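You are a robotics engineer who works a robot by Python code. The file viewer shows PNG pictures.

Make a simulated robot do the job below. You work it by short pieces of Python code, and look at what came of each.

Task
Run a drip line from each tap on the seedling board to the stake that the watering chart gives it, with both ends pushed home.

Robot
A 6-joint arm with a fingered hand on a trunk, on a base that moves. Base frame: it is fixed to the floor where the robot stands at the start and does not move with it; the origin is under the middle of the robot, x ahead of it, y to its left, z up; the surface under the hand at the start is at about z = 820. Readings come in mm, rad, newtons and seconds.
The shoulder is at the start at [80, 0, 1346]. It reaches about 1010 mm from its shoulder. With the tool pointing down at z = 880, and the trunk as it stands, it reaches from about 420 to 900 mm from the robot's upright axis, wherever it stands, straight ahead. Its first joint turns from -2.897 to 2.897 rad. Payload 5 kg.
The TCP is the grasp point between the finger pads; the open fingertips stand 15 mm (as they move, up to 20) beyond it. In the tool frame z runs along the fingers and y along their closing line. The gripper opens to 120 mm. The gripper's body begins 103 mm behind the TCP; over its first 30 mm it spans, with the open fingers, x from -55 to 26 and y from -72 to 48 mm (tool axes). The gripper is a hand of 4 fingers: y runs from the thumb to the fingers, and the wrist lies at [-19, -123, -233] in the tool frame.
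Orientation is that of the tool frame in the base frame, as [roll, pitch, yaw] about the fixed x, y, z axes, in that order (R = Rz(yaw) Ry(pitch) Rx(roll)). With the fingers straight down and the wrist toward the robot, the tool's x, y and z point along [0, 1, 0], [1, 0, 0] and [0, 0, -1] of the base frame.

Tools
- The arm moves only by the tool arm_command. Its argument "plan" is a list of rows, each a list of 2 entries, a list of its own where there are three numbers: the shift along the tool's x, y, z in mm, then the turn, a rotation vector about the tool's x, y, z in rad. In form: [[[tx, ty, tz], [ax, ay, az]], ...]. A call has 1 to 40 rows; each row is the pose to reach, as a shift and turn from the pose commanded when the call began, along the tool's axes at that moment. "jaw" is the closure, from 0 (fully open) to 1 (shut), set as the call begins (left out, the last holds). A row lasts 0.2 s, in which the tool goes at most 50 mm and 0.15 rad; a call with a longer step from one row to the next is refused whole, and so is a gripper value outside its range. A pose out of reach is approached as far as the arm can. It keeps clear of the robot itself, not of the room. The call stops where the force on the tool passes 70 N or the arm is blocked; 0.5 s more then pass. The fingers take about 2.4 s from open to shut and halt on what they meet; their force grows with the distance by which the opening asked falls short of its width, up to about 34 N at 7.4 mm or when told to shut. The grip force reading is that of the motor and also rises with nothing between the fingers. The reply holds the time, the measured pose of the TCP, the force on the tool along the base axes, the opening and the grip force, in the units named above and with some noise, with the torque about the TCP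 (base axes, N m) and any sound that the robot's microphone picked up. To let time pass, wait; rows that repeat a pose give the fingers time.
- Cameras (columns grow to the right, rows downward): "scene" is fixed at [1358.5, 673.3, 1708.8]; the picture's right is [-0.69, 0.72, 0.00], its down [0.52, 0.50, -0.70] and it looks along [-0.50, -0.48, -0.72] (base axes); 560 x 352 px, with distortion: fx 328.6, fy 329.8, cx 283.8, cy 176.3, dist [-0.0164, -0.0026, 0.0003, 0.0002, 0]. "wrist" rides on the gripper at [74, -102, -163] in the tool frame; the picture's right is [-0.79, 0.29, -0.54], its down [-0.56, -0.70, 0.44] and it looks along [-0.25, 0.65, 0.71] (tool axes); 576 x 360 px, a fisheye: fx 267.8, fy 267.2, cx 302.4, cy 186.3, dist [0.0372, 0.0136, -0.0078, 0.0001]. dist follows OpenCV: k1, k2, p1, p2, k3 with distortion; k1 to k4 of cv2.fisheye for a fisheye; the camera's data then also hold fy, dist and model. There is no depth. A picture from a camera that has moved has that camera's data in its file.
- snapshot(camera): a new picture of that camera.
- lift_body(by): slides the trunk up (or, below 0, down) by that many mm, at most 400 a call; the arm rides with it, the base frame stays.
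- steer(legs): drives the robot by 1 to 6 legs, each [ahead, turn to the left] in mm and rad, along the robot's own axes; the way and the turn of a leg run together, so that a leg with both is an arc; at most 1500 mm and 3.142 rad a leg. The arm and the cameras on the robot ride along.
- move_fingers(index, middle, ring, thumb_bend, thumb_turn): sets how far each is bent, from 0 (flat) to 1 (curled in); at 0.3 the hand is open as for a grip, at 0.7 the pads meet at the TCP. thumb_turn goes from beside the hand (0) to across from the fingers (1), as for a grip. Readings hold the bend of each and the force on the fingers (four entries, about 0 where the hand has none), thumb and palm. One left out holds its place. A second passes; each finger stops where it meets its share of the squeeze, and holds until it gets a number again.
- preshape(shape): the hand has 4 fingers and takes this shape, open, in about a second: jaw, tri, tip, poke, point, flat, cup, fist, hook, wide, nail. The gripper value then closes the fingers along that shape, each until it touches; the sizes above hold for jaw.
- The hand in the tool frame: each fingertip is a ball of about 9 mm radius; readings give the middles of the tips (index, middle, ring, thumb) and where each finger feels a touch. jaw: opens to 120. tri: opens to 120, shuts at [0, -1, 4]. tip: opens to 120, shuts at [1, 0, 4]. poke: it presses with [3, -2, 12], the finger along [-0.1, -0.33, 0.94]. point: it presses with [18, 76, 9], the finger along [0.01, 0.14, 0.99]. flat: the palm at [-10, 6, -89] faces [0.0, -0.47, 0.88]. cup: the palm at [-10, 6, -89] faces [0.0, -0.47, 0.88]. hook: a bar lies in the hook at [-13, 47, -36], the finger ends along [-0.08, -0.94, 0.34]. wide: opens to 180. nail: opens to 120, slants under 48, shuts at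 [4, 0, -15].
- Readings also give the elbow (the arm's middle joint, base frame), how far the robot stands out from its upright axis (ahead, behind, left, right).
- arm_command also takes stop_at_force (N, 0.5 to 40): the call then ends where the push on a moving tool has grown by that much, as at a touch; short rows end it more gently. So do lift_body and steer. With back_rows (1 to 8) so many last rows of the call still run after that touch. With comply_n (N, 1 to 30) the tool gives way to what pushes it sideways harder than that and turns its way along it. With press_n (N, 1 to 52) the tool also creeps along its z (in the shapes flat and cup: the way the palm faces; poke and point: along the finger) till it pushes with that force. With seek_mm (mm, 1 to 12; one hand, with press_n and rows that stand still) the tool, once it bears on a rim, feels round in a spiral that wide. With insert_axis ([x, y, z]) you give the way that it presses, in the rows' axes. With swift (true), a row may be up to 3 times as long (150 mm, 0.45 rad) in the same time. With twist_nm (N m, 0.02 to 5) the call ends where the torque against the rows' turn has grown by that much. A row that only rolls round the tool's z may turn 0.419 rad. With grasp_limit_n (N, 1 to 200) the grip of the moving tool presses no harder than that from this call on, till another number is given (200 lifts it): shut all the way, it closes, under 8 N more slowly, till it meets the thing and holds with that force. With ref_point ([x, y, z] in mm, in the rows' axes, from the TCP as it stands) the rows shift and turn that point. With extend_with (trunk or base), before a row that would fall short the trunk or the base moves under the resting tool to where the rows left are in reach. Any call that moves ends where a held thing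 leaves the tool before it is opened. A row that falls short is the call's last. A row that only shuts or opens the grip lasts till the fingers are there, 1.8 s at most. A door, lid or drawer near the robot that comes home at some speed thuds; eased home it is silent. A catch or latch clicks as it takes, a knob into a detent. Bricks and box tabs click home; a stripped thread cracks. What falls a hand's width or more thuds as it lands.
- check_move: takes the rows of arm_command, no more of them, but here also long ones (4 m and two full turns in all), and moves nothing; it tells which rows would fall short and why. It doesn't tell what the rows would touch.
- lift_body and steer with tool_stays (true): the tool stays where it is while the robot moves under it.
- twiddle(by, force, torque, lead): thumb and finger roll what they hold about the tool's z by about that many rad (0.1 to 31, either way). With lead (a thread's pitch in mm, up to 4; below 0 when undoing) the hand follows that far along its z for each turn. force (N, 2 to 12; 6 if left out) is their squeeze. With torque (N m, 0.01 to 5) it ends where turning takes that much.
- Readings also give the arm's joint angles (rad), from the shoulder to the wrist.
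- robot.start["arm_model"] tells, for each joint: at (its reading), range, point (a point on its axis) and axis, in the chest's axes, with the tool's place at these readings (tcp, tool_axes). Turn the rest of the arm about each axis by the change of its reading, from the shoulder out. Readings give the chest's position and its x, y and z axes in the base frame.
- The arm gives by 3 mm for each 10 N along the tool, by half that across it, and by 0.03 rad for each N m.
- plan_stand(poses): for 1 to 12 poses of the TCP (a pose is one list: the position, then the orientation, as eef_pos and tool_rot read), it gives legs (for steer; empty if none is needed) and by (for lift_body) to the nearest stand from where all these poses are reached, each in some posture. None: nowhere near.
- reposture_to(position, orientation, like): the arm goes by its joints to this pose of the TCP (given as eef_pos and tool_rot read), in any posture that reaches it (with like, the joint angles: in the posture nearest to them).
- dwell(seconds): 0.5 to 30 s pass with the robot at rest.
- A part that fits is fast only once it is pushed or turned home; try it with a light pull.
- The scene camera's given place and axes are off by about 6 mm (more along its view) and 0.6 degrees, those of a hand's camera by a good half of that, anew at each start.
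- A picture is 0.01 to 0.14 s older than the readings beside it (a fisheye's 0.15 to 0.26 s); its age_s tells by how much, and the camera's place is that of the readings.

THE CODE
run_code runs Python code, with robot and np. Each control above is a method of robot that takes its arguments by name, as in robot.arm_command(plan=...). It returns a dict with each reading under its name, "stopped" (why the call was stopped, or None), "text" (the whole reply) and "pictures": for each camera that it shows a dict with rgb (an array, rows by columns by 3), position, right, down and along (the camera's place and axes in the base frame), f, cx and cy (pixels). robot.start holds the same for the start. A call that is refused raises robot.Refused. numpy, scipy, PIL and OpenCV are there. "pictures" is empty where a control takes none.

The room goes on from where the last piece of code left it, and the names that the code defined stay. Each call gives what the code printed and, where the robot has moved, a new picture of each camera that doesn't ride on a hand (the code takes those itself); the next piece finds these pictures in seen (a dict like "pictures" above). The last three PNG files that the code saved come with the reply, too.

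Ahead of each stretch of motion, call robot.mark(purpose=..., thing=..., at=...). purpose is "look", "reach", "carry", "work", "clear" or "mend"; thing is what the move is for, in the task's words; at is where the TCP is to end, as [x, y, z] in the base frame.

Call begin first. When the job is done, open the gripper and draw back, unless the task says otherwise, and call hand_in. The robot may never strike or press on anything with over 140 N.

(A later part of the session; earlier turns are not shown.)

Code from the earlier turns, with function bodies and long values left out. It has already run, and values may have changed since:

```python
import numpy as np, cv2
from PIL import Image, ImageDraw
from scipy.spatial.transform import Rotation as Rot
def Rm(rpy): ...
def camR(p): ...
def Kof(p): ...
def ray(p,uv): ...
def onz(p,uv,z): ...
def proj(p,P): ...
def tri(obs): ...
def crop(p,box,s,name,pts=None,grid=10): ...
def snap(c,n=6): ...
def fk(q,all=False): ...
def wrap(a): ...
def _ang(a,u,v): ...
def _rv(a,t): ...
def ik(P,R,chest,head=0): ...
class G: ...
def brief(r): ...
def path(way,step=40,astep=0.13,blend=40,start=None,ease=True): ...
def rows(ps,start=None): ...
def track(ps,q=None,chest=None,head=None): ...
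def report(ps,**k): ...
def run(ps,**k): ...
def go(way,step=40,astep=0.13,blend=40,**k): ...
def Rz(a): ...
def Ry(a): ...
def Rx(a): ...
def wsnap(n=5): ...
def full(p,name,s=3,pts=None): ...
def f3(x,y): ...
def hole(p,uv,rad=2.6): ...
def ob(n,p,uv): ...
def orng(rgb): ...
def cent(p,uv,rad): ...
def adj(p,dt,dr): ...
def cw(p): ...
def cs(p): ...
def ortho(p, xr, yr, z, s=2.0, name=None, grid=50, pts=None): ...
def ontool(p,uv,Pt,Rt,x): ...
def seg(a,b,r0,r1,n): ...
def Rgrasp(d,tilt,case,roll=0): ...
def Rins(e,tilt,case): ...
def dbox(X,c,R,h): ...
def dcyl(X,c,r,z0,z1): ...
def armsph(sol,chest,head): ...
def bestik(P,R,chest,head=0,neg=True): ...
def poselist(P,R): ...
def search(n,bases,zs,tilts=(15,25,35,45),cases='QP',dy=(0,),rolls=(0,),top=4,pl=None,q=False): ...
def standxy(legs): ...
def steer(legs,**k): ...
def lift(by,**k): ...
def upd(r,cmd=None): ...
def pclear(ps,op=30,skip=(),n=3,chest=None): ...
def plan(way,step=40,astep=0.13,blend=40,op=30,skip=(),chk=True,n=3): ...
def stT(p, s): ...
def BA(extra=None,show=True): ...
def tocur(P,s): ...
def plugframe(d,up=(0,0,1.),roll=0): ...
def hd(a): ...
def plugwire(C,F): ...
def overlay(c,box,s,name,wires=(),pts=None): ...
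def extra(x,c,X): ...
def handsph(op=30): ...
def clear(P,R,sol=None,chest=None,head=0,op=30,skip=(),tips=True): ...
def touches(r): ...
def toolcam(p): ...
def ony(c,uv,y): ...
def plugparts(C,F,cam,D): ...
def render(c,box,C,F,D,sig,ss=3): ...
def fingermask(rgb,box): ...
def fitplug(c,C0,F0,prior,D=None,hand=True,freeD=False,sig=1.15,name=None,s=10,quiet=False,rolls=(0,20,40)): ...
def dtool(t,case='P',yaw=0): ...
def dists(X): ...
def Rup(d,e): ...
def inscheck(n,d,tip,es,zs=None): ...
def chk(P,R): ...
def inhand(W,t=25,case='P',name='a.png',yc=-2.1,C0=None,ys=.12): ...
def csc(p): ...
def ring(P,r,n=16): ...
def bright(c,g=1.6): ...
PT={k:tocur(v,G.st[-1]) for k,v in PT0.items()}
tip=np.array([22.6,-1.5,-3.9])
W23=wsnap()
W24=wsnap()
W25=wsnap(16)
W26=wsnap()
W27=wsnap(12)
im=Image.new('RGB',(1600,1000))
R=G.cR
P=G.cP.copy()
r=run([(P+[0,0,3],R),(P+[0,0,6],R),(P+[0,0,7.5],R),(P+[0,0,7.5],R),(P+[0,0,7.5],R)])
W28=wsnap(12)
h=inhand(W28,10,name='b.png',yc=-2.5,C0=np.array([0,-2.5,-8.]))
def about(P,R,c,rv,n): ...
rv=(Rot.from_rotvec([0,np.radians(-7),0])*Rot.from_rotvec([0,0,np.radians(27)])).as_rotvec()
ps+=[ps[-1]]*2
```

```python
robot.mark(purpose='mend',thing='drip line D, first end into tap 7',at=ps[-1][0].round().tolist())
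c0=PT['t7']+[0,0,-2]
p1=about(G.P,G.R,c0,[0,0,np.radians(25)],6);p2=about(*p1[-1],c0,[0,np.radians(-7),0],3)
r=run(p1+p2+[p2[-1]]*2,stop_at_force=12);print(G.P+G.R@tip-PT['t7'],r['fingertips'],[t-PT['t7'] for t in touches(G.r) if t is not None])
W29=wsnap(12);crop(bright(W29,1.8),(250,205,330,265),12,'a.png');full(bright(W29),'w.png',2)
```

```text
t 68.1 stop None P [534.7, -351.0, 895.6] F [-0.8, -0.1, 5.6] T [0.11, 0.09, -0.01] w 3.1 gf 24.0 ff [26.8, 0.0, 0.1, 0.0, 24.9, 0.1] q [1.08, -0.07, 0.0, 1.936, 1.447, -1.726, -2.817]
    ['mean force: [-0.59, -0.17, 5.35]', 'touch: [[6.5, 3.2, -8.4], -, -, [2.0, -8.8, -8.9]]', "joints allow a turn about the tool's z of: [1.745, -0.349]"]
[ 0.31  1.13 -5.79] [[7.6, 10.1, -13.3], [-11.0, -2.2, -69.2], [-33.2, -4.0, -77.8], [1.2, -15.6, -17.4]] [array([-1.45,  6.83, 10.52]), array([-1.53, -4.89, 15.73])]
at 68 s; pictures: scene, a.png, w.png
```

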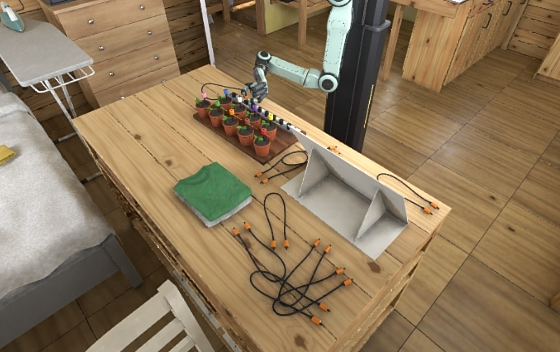

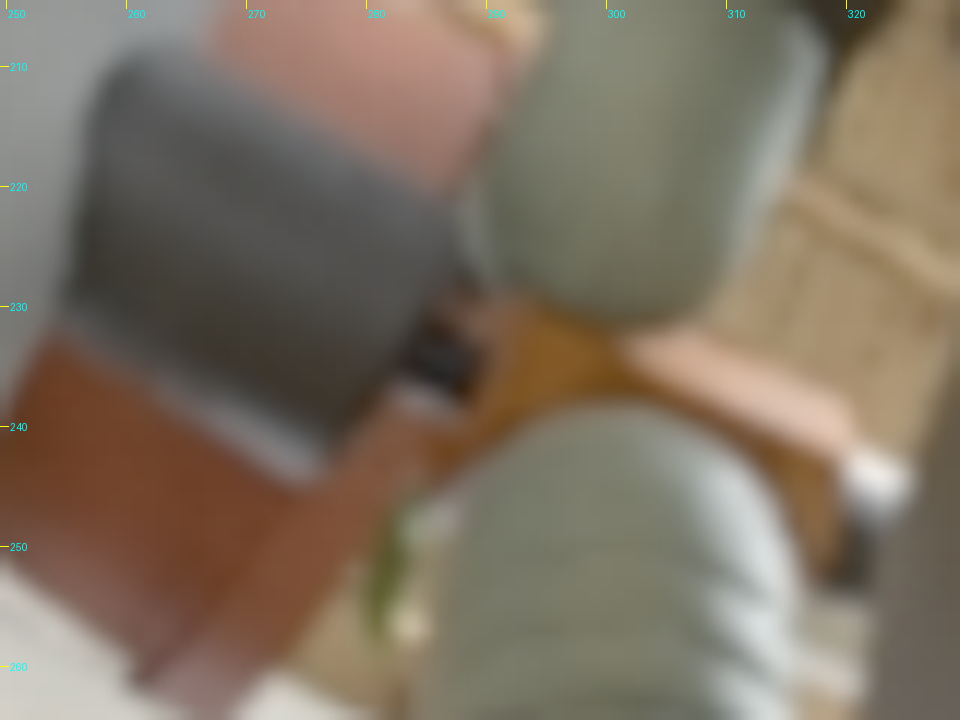

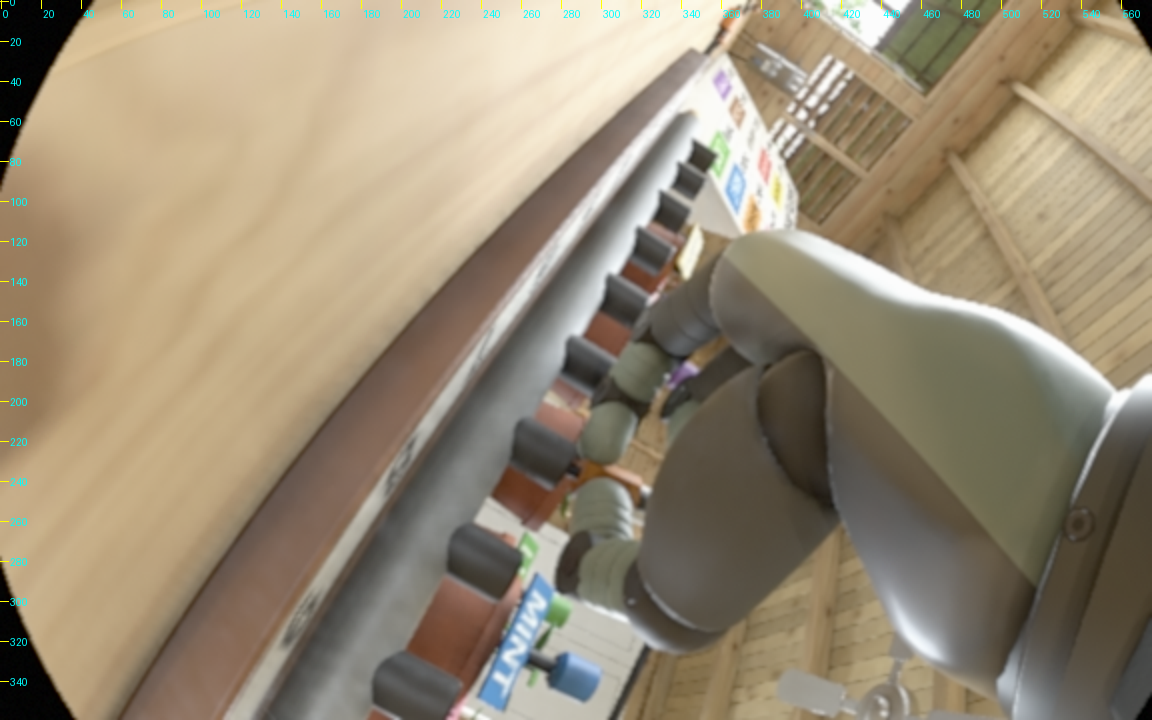

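```python
R=G.cR;P=G.cP.copy()
r=run([(P+[0,0,1.5],R)]*3,jaw=1-19/120);print(r['fingertips'])
r=run([(P+[0,0,5],R),(P+[0,0,8],R),(P+[0,0,8],R)]);print(G.P+G.R@np.array([4,-1.5,-9])-PT['t7'],r['fingertips'])
W30=wsnap(12);crop(bright(W30,1.8),(240,195,330,265),12,'a.png')
S5=snap('scene',16);c=csc(S5);overlay(c,(228,72,268,108),22,'c.png',[np.array([[PT['t7'],PT['t7']+[0,0,50]]]),ring(PT['t7'],9)])
```

```text
t 69.2 stop None P [534.8, -354.3, 895.6] F [-1.1, -1.1, 1.7] T [0.06, 0.04, 0.09] w 20.7 gf 0.1 ff [2.6, 0.0, 0.0, 0.1, 0.1, 0.1] q [1.082, -0.066, 0.0, 1.936, 1.445, -1.73, -2.815]
    ['mean force: [-1.69, -1.05, 1.75]', 'touch: [[13.8, 38.6, -15.3], -, -, -]', "joints allow a turn about the tool's z of: [1.745, -0.349]"]
[[7.5, 17.1, -15.7], [-10.9, -3.3, -65.2], [-33.0, -6.2, -74.2], [0.9, -22.6, -17.6]]
t 70.0 stop None P [534.8, -352.5, 902.1] F [-0.8, -0.2, -0.4] T [0.02, 0.0, -0.02] w 21.7 gf 0.2 ff [0.0, 0.1, 0.1, 0.0, 0.0, 0.0] q [1.08, -0.065, 0.0, 1.953, 1.447, -1.728, -2.796]
    ["joints allow a turn about the tool's z of: [1.745, -0.349]"]
[-1.67  0.78 19.87] [[4.5, 18.7, -15.6], [-11.4, -4.9, -56.1], [-32.9, -8.1, -66.0], [3.5, -19.6, -17.3]]
at 70 s; pictures: scene, a.png, c.png
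```

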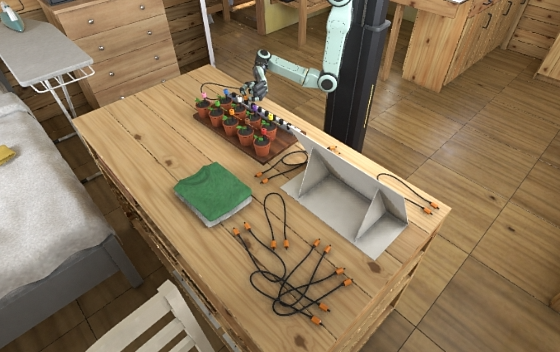

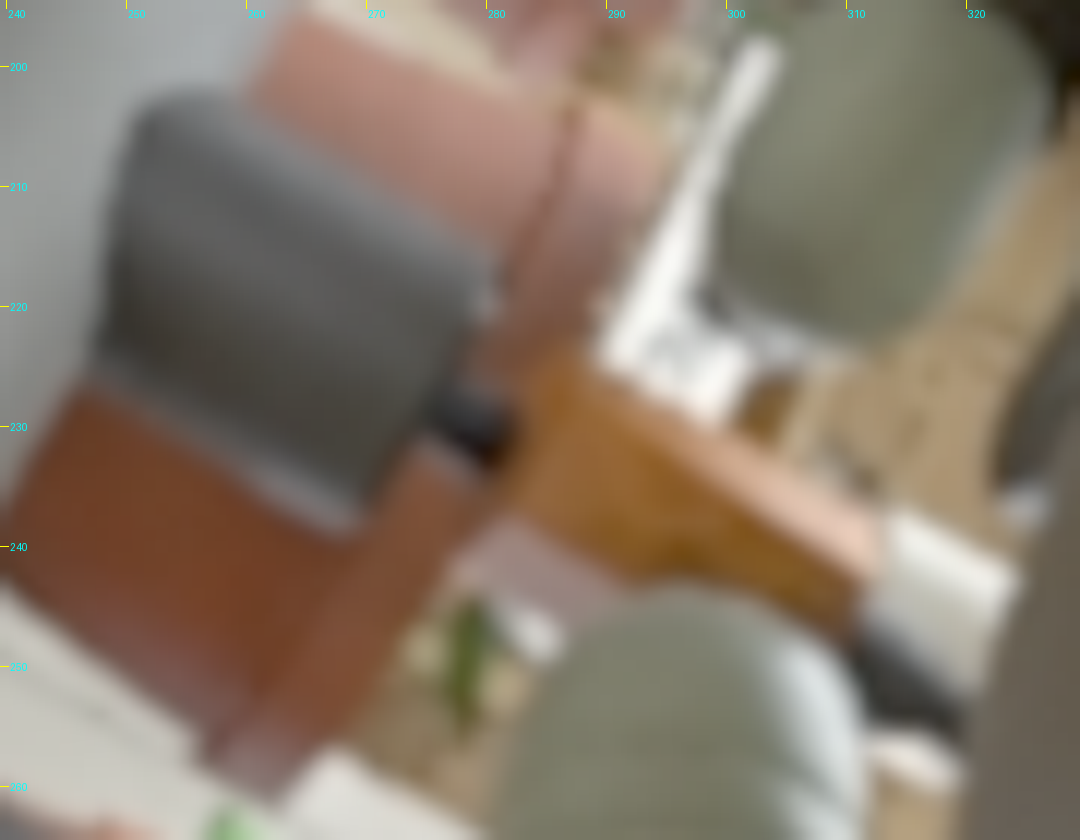

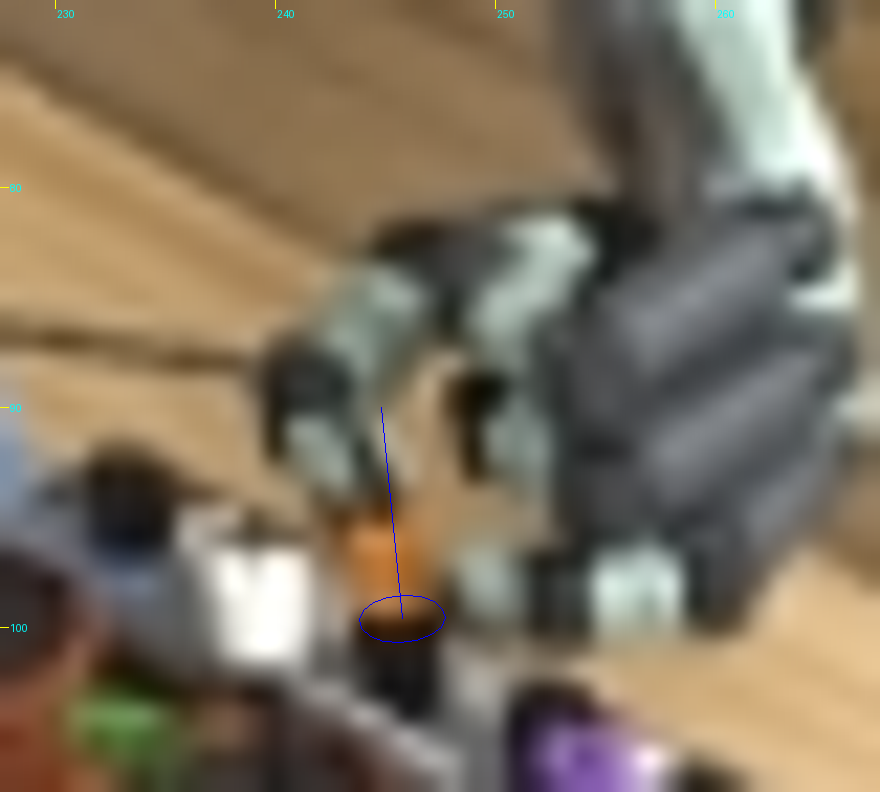

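```python
Rn=Ry(6)@G.R;Pn=PT['t7']+[0,0,22.5]-Rn@np.array([4,-1.8,-11.5])
robot.mark(purpose='work',thing='drip line D, first end into tap 7',at=(Pn-[0,0,5]).round().tolist())
G.cP,G.cR=G.P.copy(),G.R.copy()
r=run([((G.P+Pn)/2,Ry(3)@G.R),(Pn,Rn),(Pn,Rn)]);print(G.P-Pn)
r=run([(Pn,Rn)]*5,jaw=1.0,grasp_limit_n=24);print(r['fingertips'],[t-PT['t7'] for t in touches(G.r) if t is not None])
W31=wsnap(8);crop(bright(W31,1.8),(250,205,330,265),10,'a.png')
dn=(Rn.T@[0,0,-1.]).round(4).tolist()
r=run([(Pn,Rn)]*9,press_n=18,insert_axis=dn);print(r['fingertips'],[t-PT['t7'] for t in touches(G.r) if t is not None])
W32=wsnap(8);crop(bright(W32,1.8),(250,205,330,265),10,'b.png')
```

```text
t 70.8 stop None P [539.3, -355.0, 905.0] F [-0.2, -0.4, 0.0] T [-0.04, 0.02, 0.05] w 21.5 gf 0.0 ff [0.0, 0.0, 0.0, 0.1, 0.0, 0.1] q [1.052, -0.035, 0.0, 2.0, 1.372, -1.751, -2.674]
    ["joints allow a turn about the tool's z of: [1.745, -0.524]"]
[ 0.22 -1.93  1.96]
t 73.1 stop None P [537.7, -353.2, 903.6] F [-0.6, -0.6, 1.2] T [0.0, 0.03, 0.01] w 7.5 gf 24.3 ff [23.8, 0.0, 0.1, 0.1, 22.3, 0.0] q [1.052, -0.038, 0.0, 2.0, 1.374, -1.752, -2.676]
    ['mean force: [-0.57, -0.23, 1.31]', 'touch: [[0.5, 4.6, -9.5], -, -, [1.0, -7.8, -12.1]]', "joints allow a turn about the tool's z of: [1.745, -0.524]"]
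[[4.7, 12.4, -13.6], [-10.9, -3.3, -69.3], [-33.0, -5.2, -77.4], [2.5, -15.5, -17.6]] [array([ 1.58,  6.39, 25.43]), array([-1.3 , -5.91, 26.45])]
t 75.2 stop None P [537.1, -352.9, 898.8] F [-1.4, 2.0, 14.9] T [0.0, 0.21, -0.03] w 7.3 gf 24.1 ff [21.5, 0.0, 0.0, 0.0, 22.5, 0.1] q [1.052, -0.04, 0.0, 1.984, 1.37, -1.749, -2.688]
    ['mean force: [-0.9, 0.93, 13.27]', 'touch: [[1.4, 5.2, -9.4], -, -, [-1.0, -7.7, -13.0]]', "joints allow a turn about the tool's z of: [1.745, -0.524]"]
[[5.0, 11.8, -15.4], [-11.5, -0.9, -68.9], [-33.0, -5.2, -77.4], [0.0, -15.2, -18.5]] [array([ 0.86,  7.24, 19.73]), array([-2.25, -5.35, 23.84])]
at 75 s; pictures: scene, a.png, b.png
```

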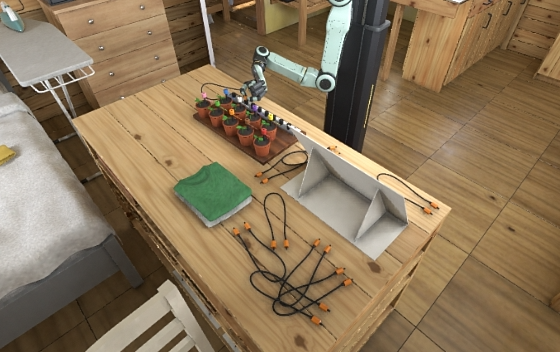

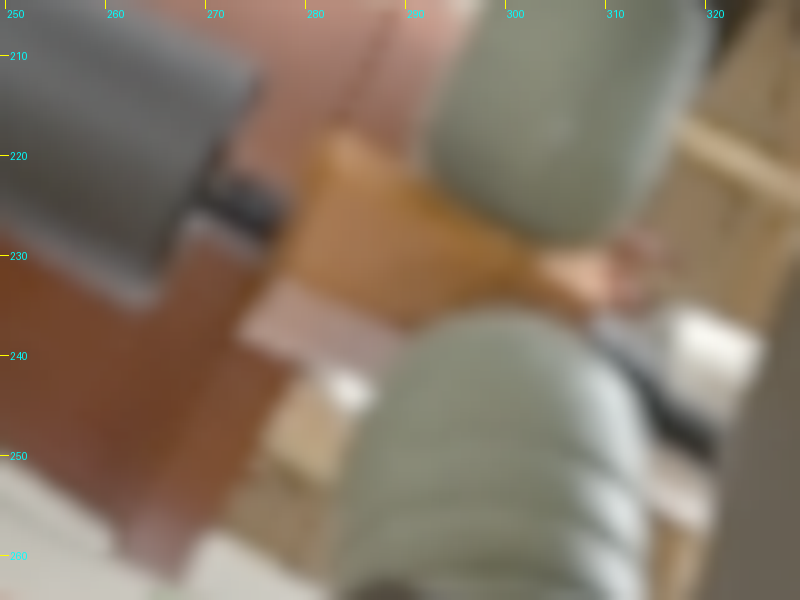

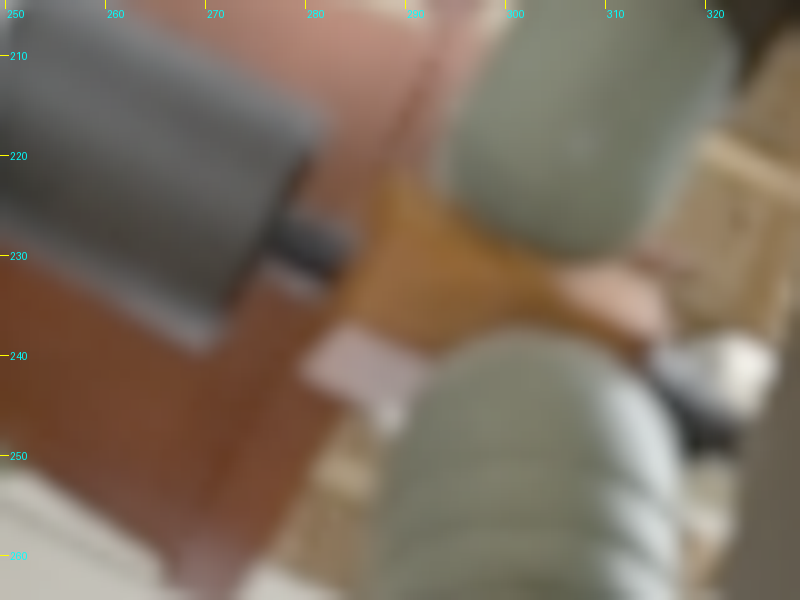

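```python
r=run([(G.cP,G.cR)]*8,press_n=30,insert_axis=dn,jaw=1.0,grasp_limit_n=200);print(r['fingertips'],[t-PT['t7'] for t in touches(G.r) if t is not None])
W33=wsnap(8);crop(bright(W33,1.8),(250,205,330,265),10,'b.png')
```

```text
t 77.1 stop None P [537.4, -352.7, 891.4] F [-0.5, -0.4, 29.1] T [0.29, 0.33, -0.04] w 6.3 gf 33.9 ff [35.7, 0.1, 0.0, 0.0, 34.0, 0.0] q [1.054, -0.045, 0.0, 1.96, 1.37, -1.745, -2.716]
    ['mean force: [-1.94, 0.63, 22.19]', 'touch: [[1.6, 6.4, -8.6], -, -, [-2.4, -7.7, -11.9]]', "joints allow a turn about the tool's z of: [1.745, -0.349]"]
[[4.6, 12.3, -13.8], [-11.5, -0.9, -68.9], [-33.0, -5.2, -77.4], [-4.2, -13.1, -18.5]] [array([ 1.9 ,  8.58, 11.84]), array([-0.53, -5.15, 17.42])]
at 77 s; pictures: scene, b.png
```

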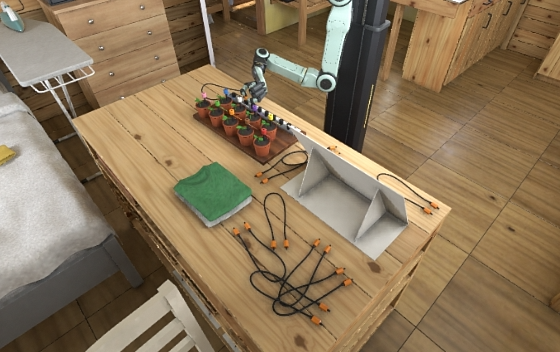

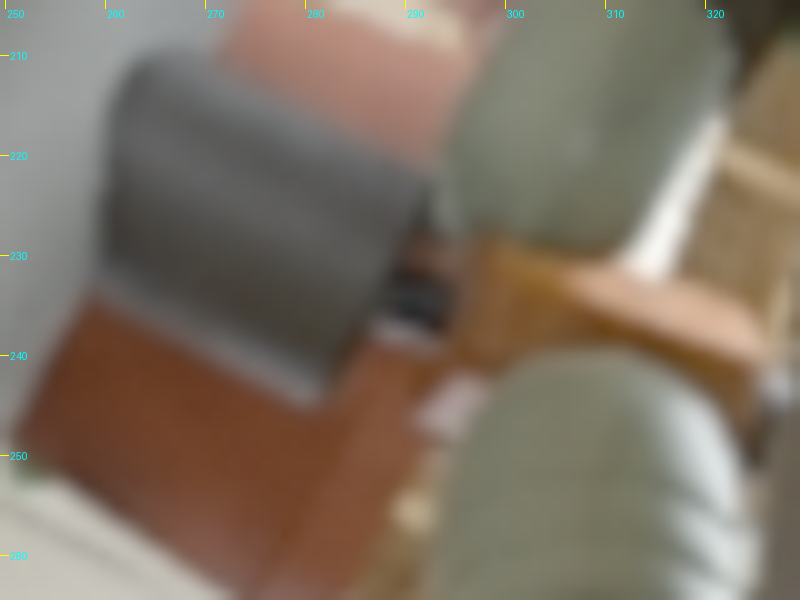

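```python
R=G.cR;P=G.cP.copy()
r=run([(P+[0,0,4],R),(P+[0,0,8],R),(P+[0,0,11],R)],jaw=1-18/120)
Pn=PT['t7']+[0,0,19]-Rn@np.array([4,-1.8,-11.5])
G.cP,G.cR=G.P.copy(),G.R.copy()
r=run([(Pn,Rn)]*3);print(G.P-Pn,r['fingertips'])
W34=wsnap(8);crop(bright(W34,1.8),(250,205,330,265),10,'a.png')
r=run([(Pn,Rn)]*4,jaw=1.0,grasp_limit_n=24);print(r['fingertips'],[t-PT['t7'] for t in touches(G.r) if t is not None])
r=run([(Pn+[0,0,z],Rn) for z in(1,2,3,4,4,4,4)]);print(r['fingertips'],[t-PT['t7'] for t in touches(G.r) if t is not None])
W35=wsnap(8);crop(bright(W35,1.8),(250,205,330,265),10,'b.png')
```

```text
t 78.2 stop None P [539.2, -352.1, 892.0] F [-0.2, 0.2, -0.8] T [0.02, 0.04, -0.01] w 21.7 gf 0.2 ff [0.1, 0.0, 0.0, 0.0, 0.0, 0.0] q [1.049, -0.042, 0.0, 1.969, 1.367, -1.745, -2.702]
    ["joints allow a turn about the tool's z of: [1.745, -0.524]"]
t 78.9 stop None P [539.4, -354.2, 900.0] F [0.1, -0.9, -0.2] T [0.02, 0.03, 0.0] w 18.0 gf 0.0 ff [0.0, 0.0, 0.0, 0.0, 0.5, 0.0] q [1.052, -0.037, 0.0, 1.988, 1.37, -1.749, -2.688]
    ['mean force: [0.06, -0.57, -0.3]', 'touch: [-, -, -, [-5.5, -9.1, -13.8]]', "joints allow a turn about the tool's z of: [1.745, -0.524]"]
[ 0.32 -1.13  0.46] [[4.3, 18.1, -15.5], [-11.5, -0.9, -68.9], [-33.0, -5.2, -77.4], [-3.6, -18.3, -17.9]]
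t 80.7 stop None P [537.4, -353.3, 899.3] F [-2.1, 0.8, 0.3] T [0.02, 0.04, -0.04] w 6.9 gf 23.7 ff [23.3, 0.0, 0.0, 0.0, 20.9, 0.1] q [1.052, -0.04, 0.0, 1.99, 1.37, -1.751, -2.688]
    ['mean force: [-0.97, 0.49, 0.66]', 'touch: [[3.1, 5.7, -10.3], -, -, [0.1, -8.0, -10.8]]', "joints allow a turn about the tool's z of: [1.745, -0.524]"]
[[5.3, 11.0, -13.9], [-12.2, -4.0, -67.8], [-32.9, -6.1, -76.1], [2.9, -14.2, -17.1]] [array([-0.15,  7.25, 18.77]), array([-0.1 , -6.22, 22.72])]
t 82.2 stop None P [538.2, -353.2, 903.1] F [-1.8, 0.3, -0.1] T [0.02, 0.06, -0.02] w 6.3 gf 23.8 ff [22.9, 0.0, 0.0, 0.0, 22.7, 0.1] q [1.051, -0.037, 0.0, 1.998, 1.372, -1.751, -2.677]
    ['mean force: [-2.39, 0.37, -0.82]', 'touch: [[3.2, 5.0, -9.5], -, -, [1.6, -8.0, -10.5]]', "joints allow a turn about the tool's z of: [1.745, -0.524]"]
[[5.3, 11.0, -13.9], [-11.7, -3.5, -69.2], [-33.5, -4.9, -78.6], [3.4, -16.4, -16.8]] [array([ 1.38,  6.62, 22.31]), array([ 0.6 , -6.22, 25.  ])]
at 82 s; pictures: scene, a.png, b.png
```

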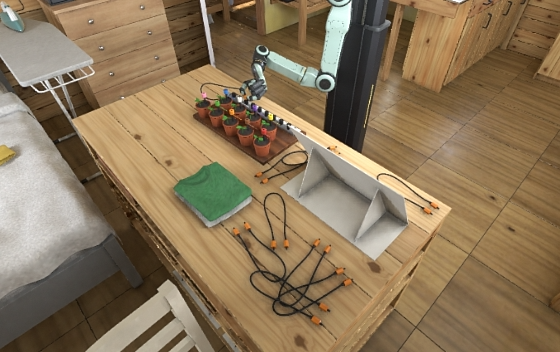

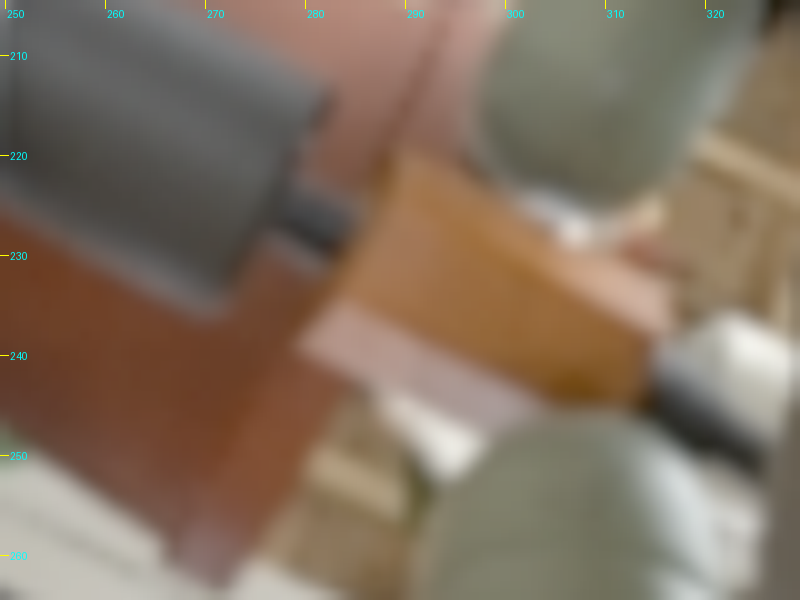

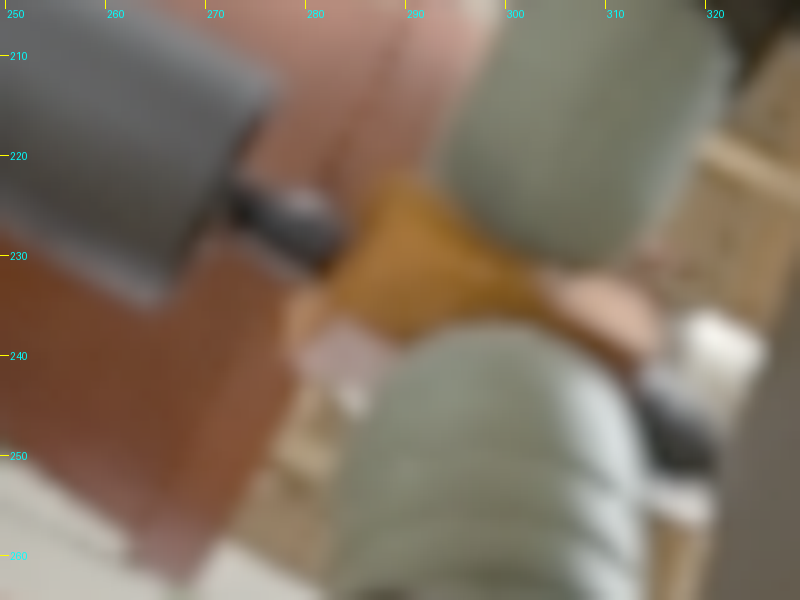

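```python
robot.mark(purpose='mend',thing='drip line D, first end into tap 7',at=(Pn-[0,0,1]).round().tolist())
R=G.cR;P=G.cP+[-1.5,0,0]
r=run([(P+[0,0,-z],R) for z in(1,2.5,4,5.5,7,8.5)],stop_at_force=5);print(r['fingertips'],[t-PT['t7'] for t in touches(G.r) if t is not None])
W36=wsnap(8);crop(bright(W36,1.8),(250,205,330,265),10,'a.png')
```

```text
t 83.6 stop stopped in row 4: the force on the tool changed by as much as was asked; the commanded pose now lies on the row's line, as far along as the tool got P [537.8, -351.8, 900.2] F [-0.8, 0.0, 1.1] T [0.01, 0.03, -0.02] w 6.4 gf 23.6 ff [22.2, 0.0, 0.0, 0.0, 20.7, 0.0] q [1.054, -0.042, 0.0, 1.995, 1.372, -1.751, -2.684]
    ['touch: [[1.6, 5.6, -9.6], -, -, [0.1, -8.0, -11.1]]', "joints allow a turn about the tool's z of: [1.745, -0.524]", "stopped in row 4: the force on the tool changed by as much as was asked; the commanded pose now lies on the row's line, as far along as the tool got"]
[[5.0, 10.9, -15.0], [-11.7, -3.5, -69.2], [-33.5, -4.9, -78.6], [3.4, -16.4, -16.8]] [array([ 1.31,  8.72, 20.94]), array([ 0.01, -4.7 , 23.7 ])]
at 84 s; pictures: scene, a.png
```

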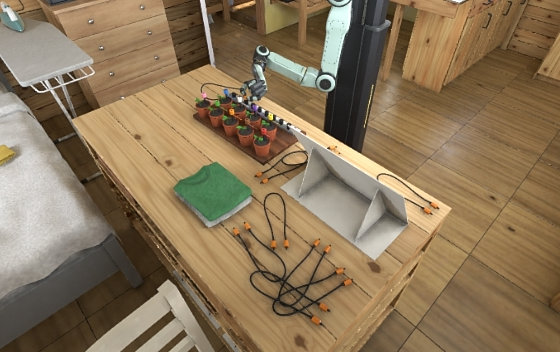

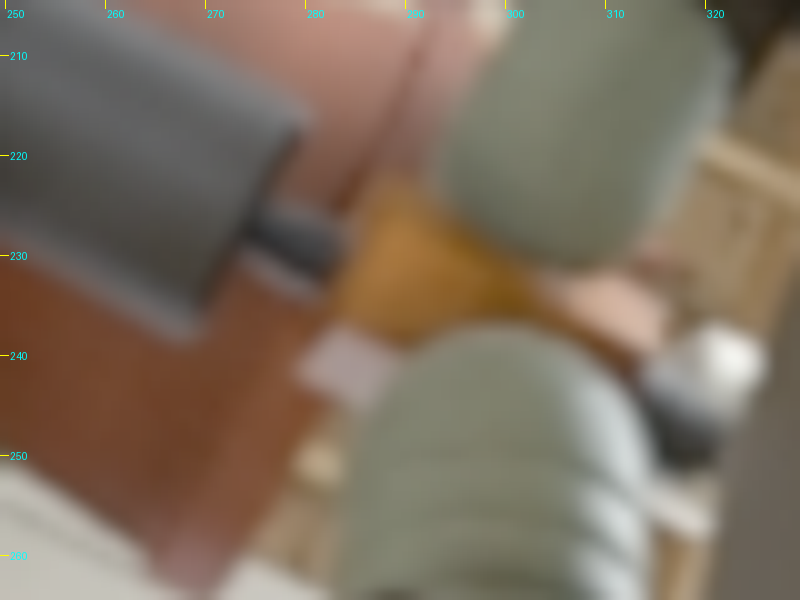

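```python
def insock(W,n,gap=6,name=None,hand=True):
    c=cw(W);S=PT[n]
    def pr(C,F):
        d=F[:,0];X=C+d*((S[2]-C[2])/d[2]);v=(S-c['position']);v[2]=0;v/=np.linalg.norm(v);e=X-S
        return np.array([e@v/.1,np.cross(v,e)[2]/1.0])
    C,F,cost=fitplug(c,S+[0,0,11+gap],plugframe([0,0,-1.],up=(1,0,0)),pr,name=name,quiet=True,sig=1.2,rolls=(0,30),s=7,hand=hand)
    print('cost %.3f'%cost,'C-S',C-S,'lean x %.1f y %.1f'%tuple(np.degrees(-F[:2,0])),'gap %.1f'%(C[2]-S[2]-11));return C,F
for W in(W24,W25,W30,W31,W32,W34,W36): insock(W,'t7',name='a.png' if W is W34 else 'b.png' if W is W36 else None)
```

```text
cost 0.134 C-S [ 4.43  0.68 19.23] lean x 12.9 y 1.8 gap 8.2
cost 0.146 C-S [ 4.68  0.62 17.96] lean x 14.2 y 5.1 gap 7.0
cost 0.181 C-S [ 2.25  1.88 19.12] lean x 8.3 y 2.5 gap 8.1
cost 0.180 C-S [ 0.45  0.2  17.51] lean x 1.4 y 0.7 gap 6.5
cost 0.170 C-S [ 8.56  6.2  16.19] lean x 26.2 y 16.9 gap 5.2
cost 0.171 C-S [ 4.51  4.16 18.25] lean x 15.7 y 8.3 gap 7.2
cost 0.197 C-S [ 6.94  4.04 18.6 ] lean x 20.6 y 9.5 gap 7.6
at 84 s; pictures: a.png, b.png
```

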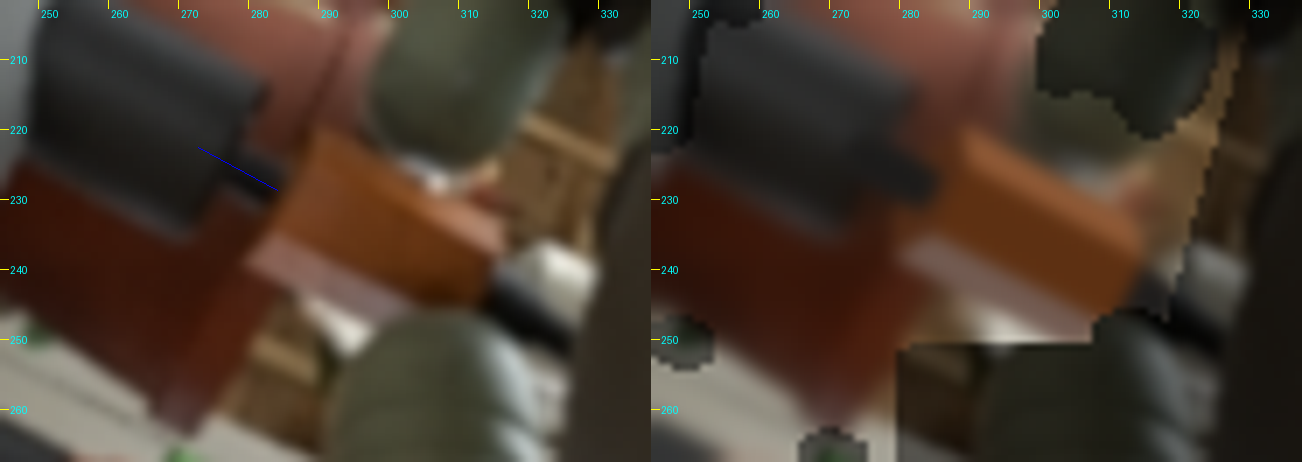

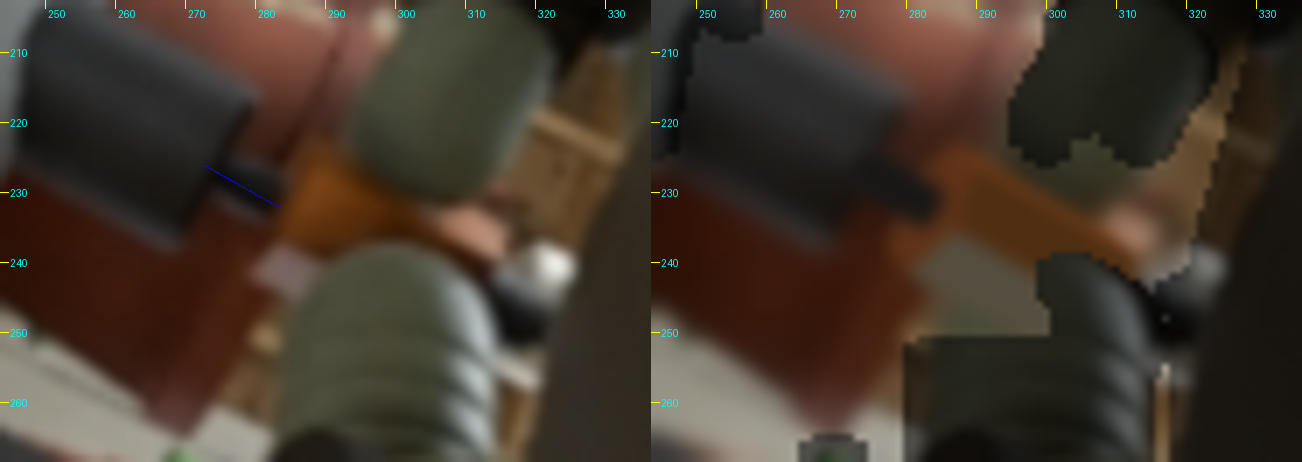

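```python
R=G.cR;P=G.cP+[-2.5,-1,0]
r=run([(P,R)]*4,press_n=9,insert_axis=dn);print(r['fingertips'],[t-PT['t7'] for t in touches(G.r) if t is not None])
W37=wsnap(8);crop(bright(W37,1.8),(250,205,330,265),10,'a.png')
```

```text
t 84.5 stop None P [535.8, -353.0, 899.6] F [2.1, 3.4, 5.9] T [0.04, 0.0, -0.01] w 6.3 gf 24.3 ff [22.2, 0.1, 0.0, 0.1, 18.9, 0.1] q [1.061, -0.044, 0.0, 1.99, 1.375, -1.756, -2.693]
    ['mean force: [2.11, 2.92, 5.64]', 'touch: [[4.0, 5.3, -9.6], -, -, [1.0, -8.6, -11.0]]', "joints allow a turn about the tool's z of: [1.745, -0.524]"]
[[5.0, 10.9, -15.0], [-11.7, -3.5, -69.2], [-33.5, -4.9, -78.6], [1.8, -14.6, -16.9]] [array([-1.31,  7.08, 18.01]), array([-2.15, -6.55, 22.23])]
at 85 s; pictures: scene, a.png
```

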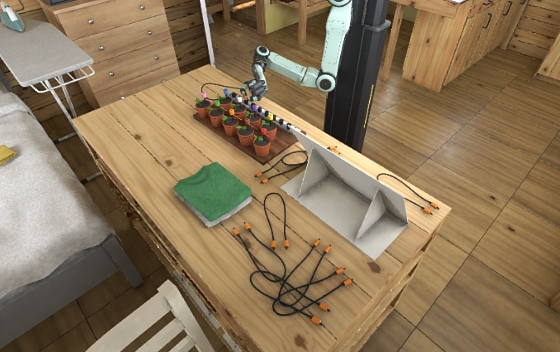

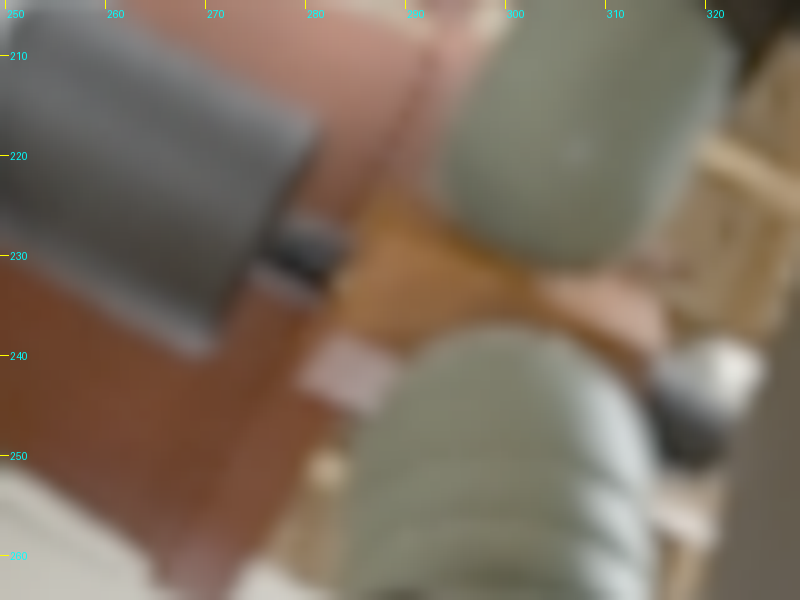

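```python
R=G.cR;P=G.cP+[1,0.7,1.5]
r=run([(P,R)]*3,jaw=1-20/120)
G.cP,G.cR=G.P.copy(),G.R.copy()
pc=np.array([4,-1,-12.]);c0=PT['t7']+[0,0,22]
Rs=Rins(0,55,'P');way=[(c0-Rins(0,t,'P')@pc,Rins(0,t,'P')) for t in(20,26,32,38,44,50,55,55,55)]
report(way);pclear(way,op=20,skip=('t7',))
r=run(way,stop_at_force=4);print(G.P-G.cP,r['fingertips'])
W38=wsnap(8);c=cw(W38);overlay(bright(c,1.4),(240,180,350,290),9,'a.png',[ring(PT['t7'],9),plugwire(PT['t7']+[0,0,17.2],plugframe([0,0,-1.],up=(1,0,0)))])
S5=snap('scene',16);c=csc(S5);overlay(c,(218,62,278,112),16,'c.png',[np.array([[PT['t7'],PT['t7']+[0,0,50]]]),ring(PT['t7'],9)])
```

```text
t 85.6 stop None P [535.3, -355.6, 898.7] F [0.6, -0.7, 0.2] T [-0.01, -0.02, -0.05] w 21.7 gf 0.1 ff [0.1, 0.1, 0.0, 0.0, 0.1, 0.0] q [1.059, -0.042, 0.0, 1.988, 1.372, -1.754, -2.695]
    ['mean force: [-0.56, 0.16, 1.24]', "joints allow a turn about the tool's z of: [1.745, -0.524]"]
rows 9 margin -0.10 maxdq 0.14 elbow zmin 899 qend [ 0.85  0.23  0.    2.    1.05 -2.11 -1.99]
  clear [(15.4, 't6', 'hand', 0), (16.4, 't8', 'hand', 0), (27.6, 'labels', 'hand', 6)]
t 87.3 stop None P [540.3, -353.3, 895.3] F [-1.0, -0.8, 0.9] T [0.01, -0.01, -0.01] w 21.1 gf 0.0 ff [0.1, 0.0, 0.0, 0.1, 0.7, 0.1] q [0.895, 0.162, 0.0, 2.033, 1.103, -2.009, -2.096]
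    ['touch: [-, -, -, [3.2, -10.9, -15.5]]', 'out of reach, approached as far as the arm can: row 6 (row 6: joint 5 at its end (1 is at the shoulder); short by 2.0 mm and 0.052 rad)', "joints allow a turn about the tool's z of: [1.745, 0.0]"]
[3.24 0.39 1.03] [[3.8, 20.5, -13.7], [-11.5, -3.9, -56.1], [-33.0, -9.3, -66.4], [3.2, -21.4, -16.1]]
at 87 s; pictures: scene, a.png, c.png
```

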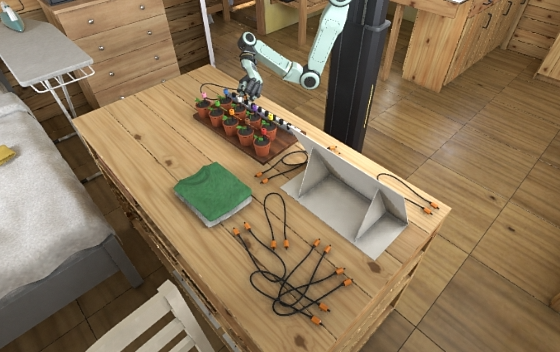

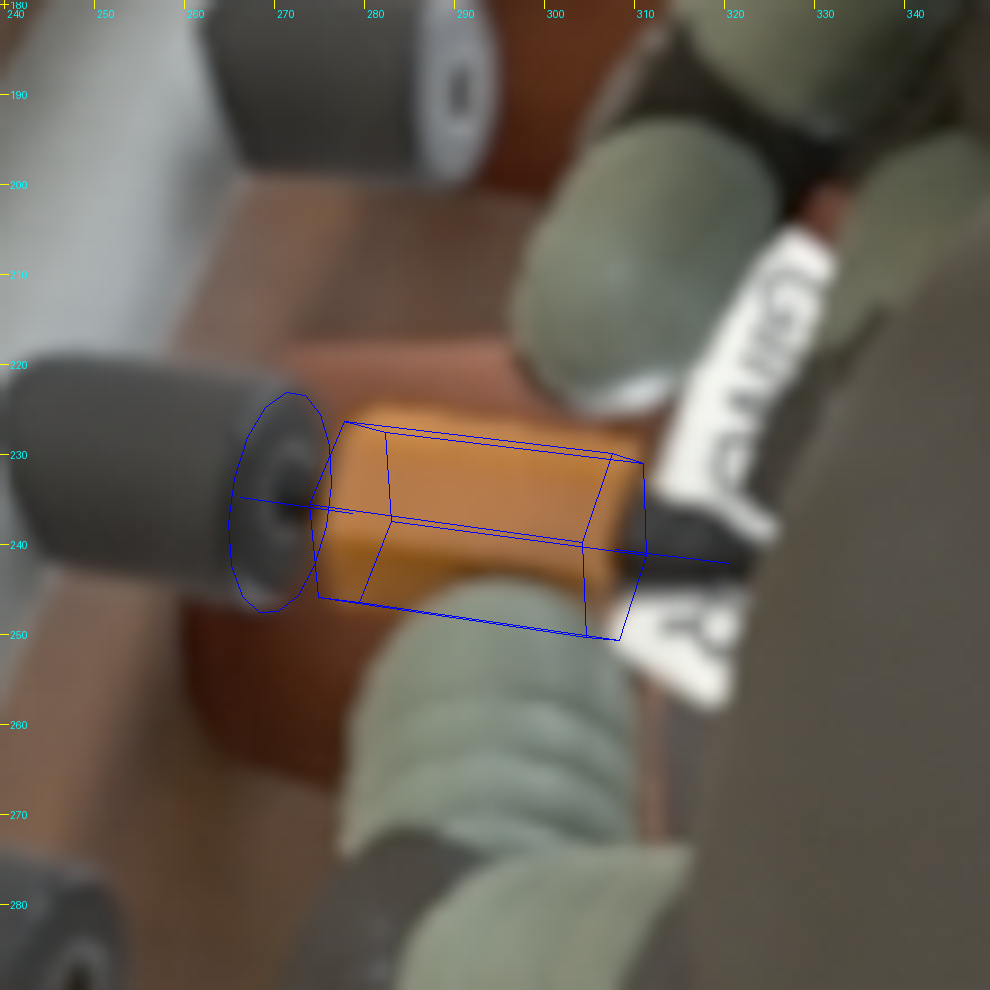

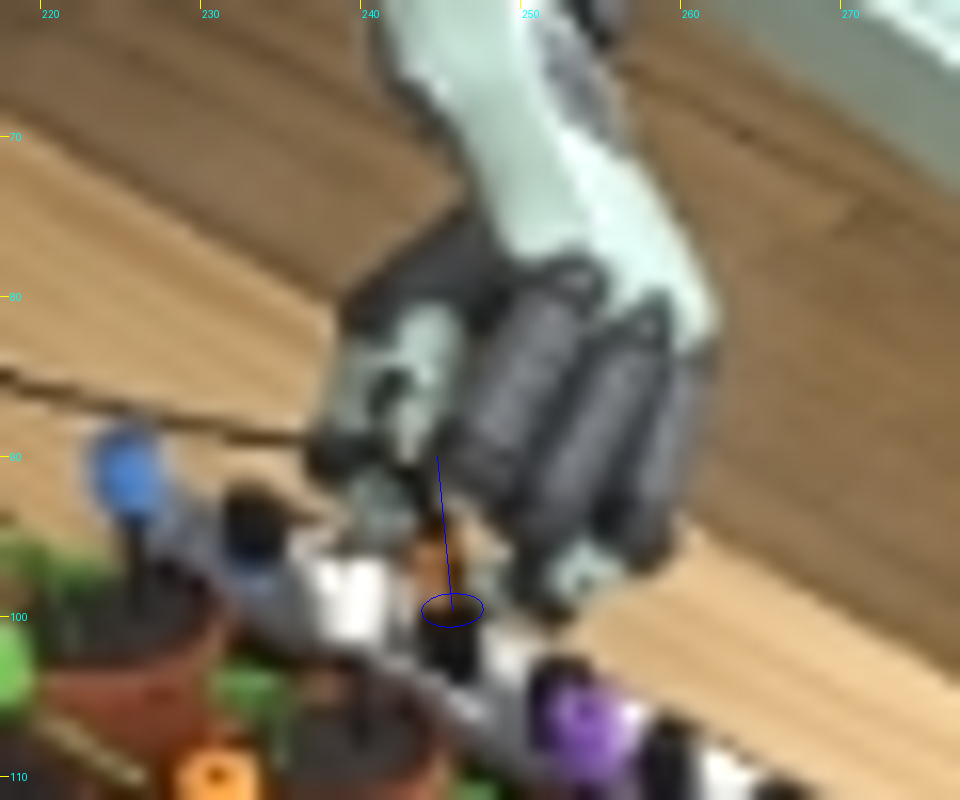

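```python
print(np.degrees(np.arcsin(-G.R[2,2])),G.P+G.R@np.array([4,-1.5,-12])-PT['t7'])
G.cP,G.cR=G.P.copy(),G.R.copy();R=Ry(-2)@G.R
P=PT['t7']+[-0.5,0.5,22.5]-R@np.array([4,-1.5,-12])
robot.mark(purpose='work',thing='drip line D, first end into tap 7',at=(P-[0,0,6]).round().tolist())
r=run([(P,R)]*3);print(G.P-P)
r=run([(P,R)]*4,jaw=1.0,grasp_limit_n=200);print(r['fingertips'],[t-PT['t7'] for t in touches(G.r) if t is not None])
W39=wsnap(8);crop(bright(W39,1.4),(250,205,330,265),10,'a.png')
dn=(R.T@[0,0,-1.]).round(4).tolist()
r=run([(P,R)]*10,press_n=25,insert_axis=dn);print(r['fingertips'],[t-PT['t7'] for t in touches(G.r) if t is not None])
W40=wsnap(8);crop(bright(W40,1.4),(250,205,330,265),10,'b.png')
```

```text
46.56972236739004 [ 2.22  0.01 21.45]
t 88.2 stop None P [537.1, -351.0, 896.1] F [0.7, -1.1, -0.1] T [0.0, 0.0, 0.03] w 21.1 gf 0.1 ff [0.1, 0.0, 0.0, 0.0, 0.6, 0.0] q [0.909, 0.143, 0.0, 2.049, 1.117, -1.995, -2.124]
    ['mean force: [-0.07, -0.49, 0.37]', 'touch: [-, -, -, [2.2, -10.5, -15.2]]', "joints allow a turn about the tool's z of: [1.745, 0.0]"]
[-0.68  1.81 -0.64]
t 90.6 stop None P [537.2, -350.7, 896.1] F [-1.2, 0.1, -0.1] T [0.01, -0.05, 0.0] w 6.5 gf 15.2 ff [13.0, 0.0, 0.0, 0.0, 12.3, 0.1] q [0.909, 0.143, 0.0, 2.049, 1.117, -1.993, -2.124]
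    ['mean force: [0.17, 0.35, -0.09]', 'touch: [[5.0, 3.0, -10.6], -, -, [1.8, -11.5, -15.8]]', "joints allow a turn about the tool's z of: [1.745, 0.0]"]
[[5.3, 9.4, -14.4], [-10.4, -2.7, -69.0], [-33.6, -6.9, -76.5], [2.9, -17.4, -17.0]] [array([-0.72,  7.14, 20.19]), array([-2.33, -7.32, 26.18])]
t 92.7 stop None P [537.8, -349.4, 885.3] F [4.4, -0.3, 25.0] T [0.08, 0.31, 0.02] w 6.6 gf 34.2 ff [45.5, 0.0, 0.0, 0.0, 31.9, 0.0] q [0.909, 0.129, 0.0, 2.026, 1.1, -1.976, -2.166]
    ['mean force: [2.62, -0.12, 15.47]', 'touch: [[7.5, 3.4, -10.4], -, -, [4.1, -10.0, -14.2]]', "joints allow a turn about the tool's z of: [1.745, 0.0]"]
[[5.1, 9.0, -15.8], [-10.4, -2.7, -69.0], [-32.5, -6.0, -78.1], [1.4, -16.6, -17.8]] [array([-1.73,  8.89,  7.4 ]), array([-2.25, -4.45, 12.61])]
at 93 s; pictures: scene, a.png, b.png
```

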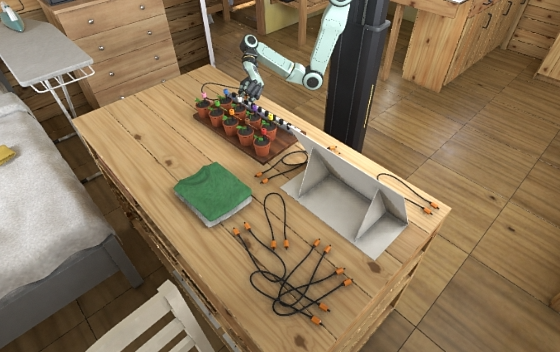

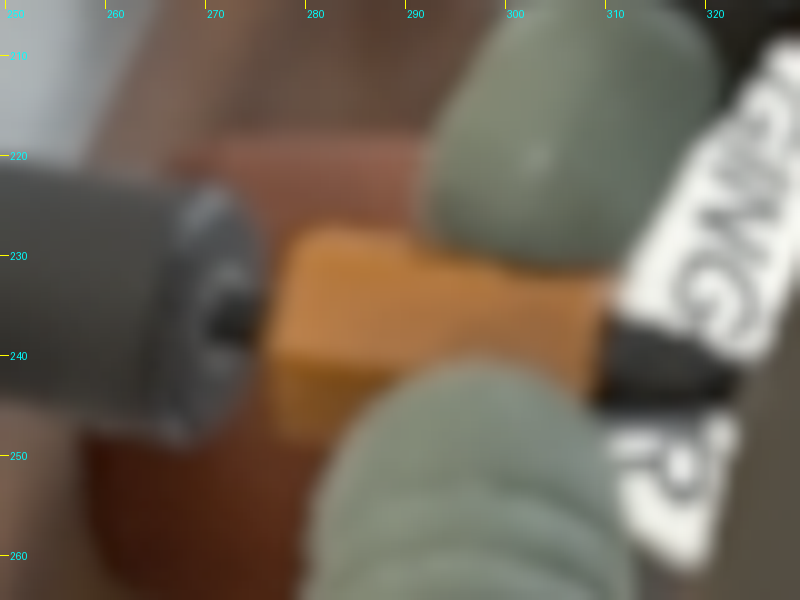

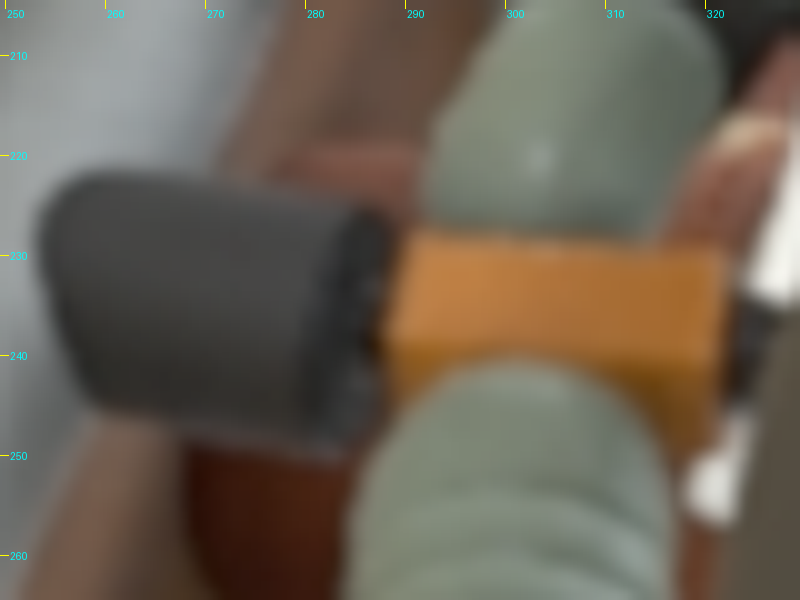

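```python
pc=np.array([4,-1.5,-11.])
for e in(0,-20,-40,-60):
    o=[]
    for t in(45,55,65,75,85):
        R=Rins(e,t,'P');P=PT['t7']+[0,0,30]-R@pc
        o.append([round(bestik(P,R,np.r_[G.chest[:2],z],G.head)[1],2) for z in(1306,1400,1480)])
    print(e,np.array(o).tolist())
```

```text
0 [[-0.01, 0.12, 0.24], [-0.11, 0.03, 0.17], [-0.21, -0.06, 0.1], [-0.31, -0.14, 0.02], [-0.39, -0.22, -0.05]]
-20 [[0.23, 0.4, 0.54], [0.09, 0.27, 0.43], [-0.04, 0.15, 0.31], [-0.15, 0.03, 0.2], [-0.25, -0.07, 0.1]]
-40 [[0.21, 0.41, 0.62], [0.25, 0.43, 0.63], [0.13, 0.36, 0.55], [0.0, 0.22, 0.4], [-0.1, 0.09, 0.27]]
-60 [[0.13, 0.35, 0.56], [0.16, 0.35, 0.56], [0.22, 0.39, 0.59], [0.14, 0.4, 0.61], [0.03, 0.26, 0.46]]
at 93 s; pictures: none, as the robot has not moved
```

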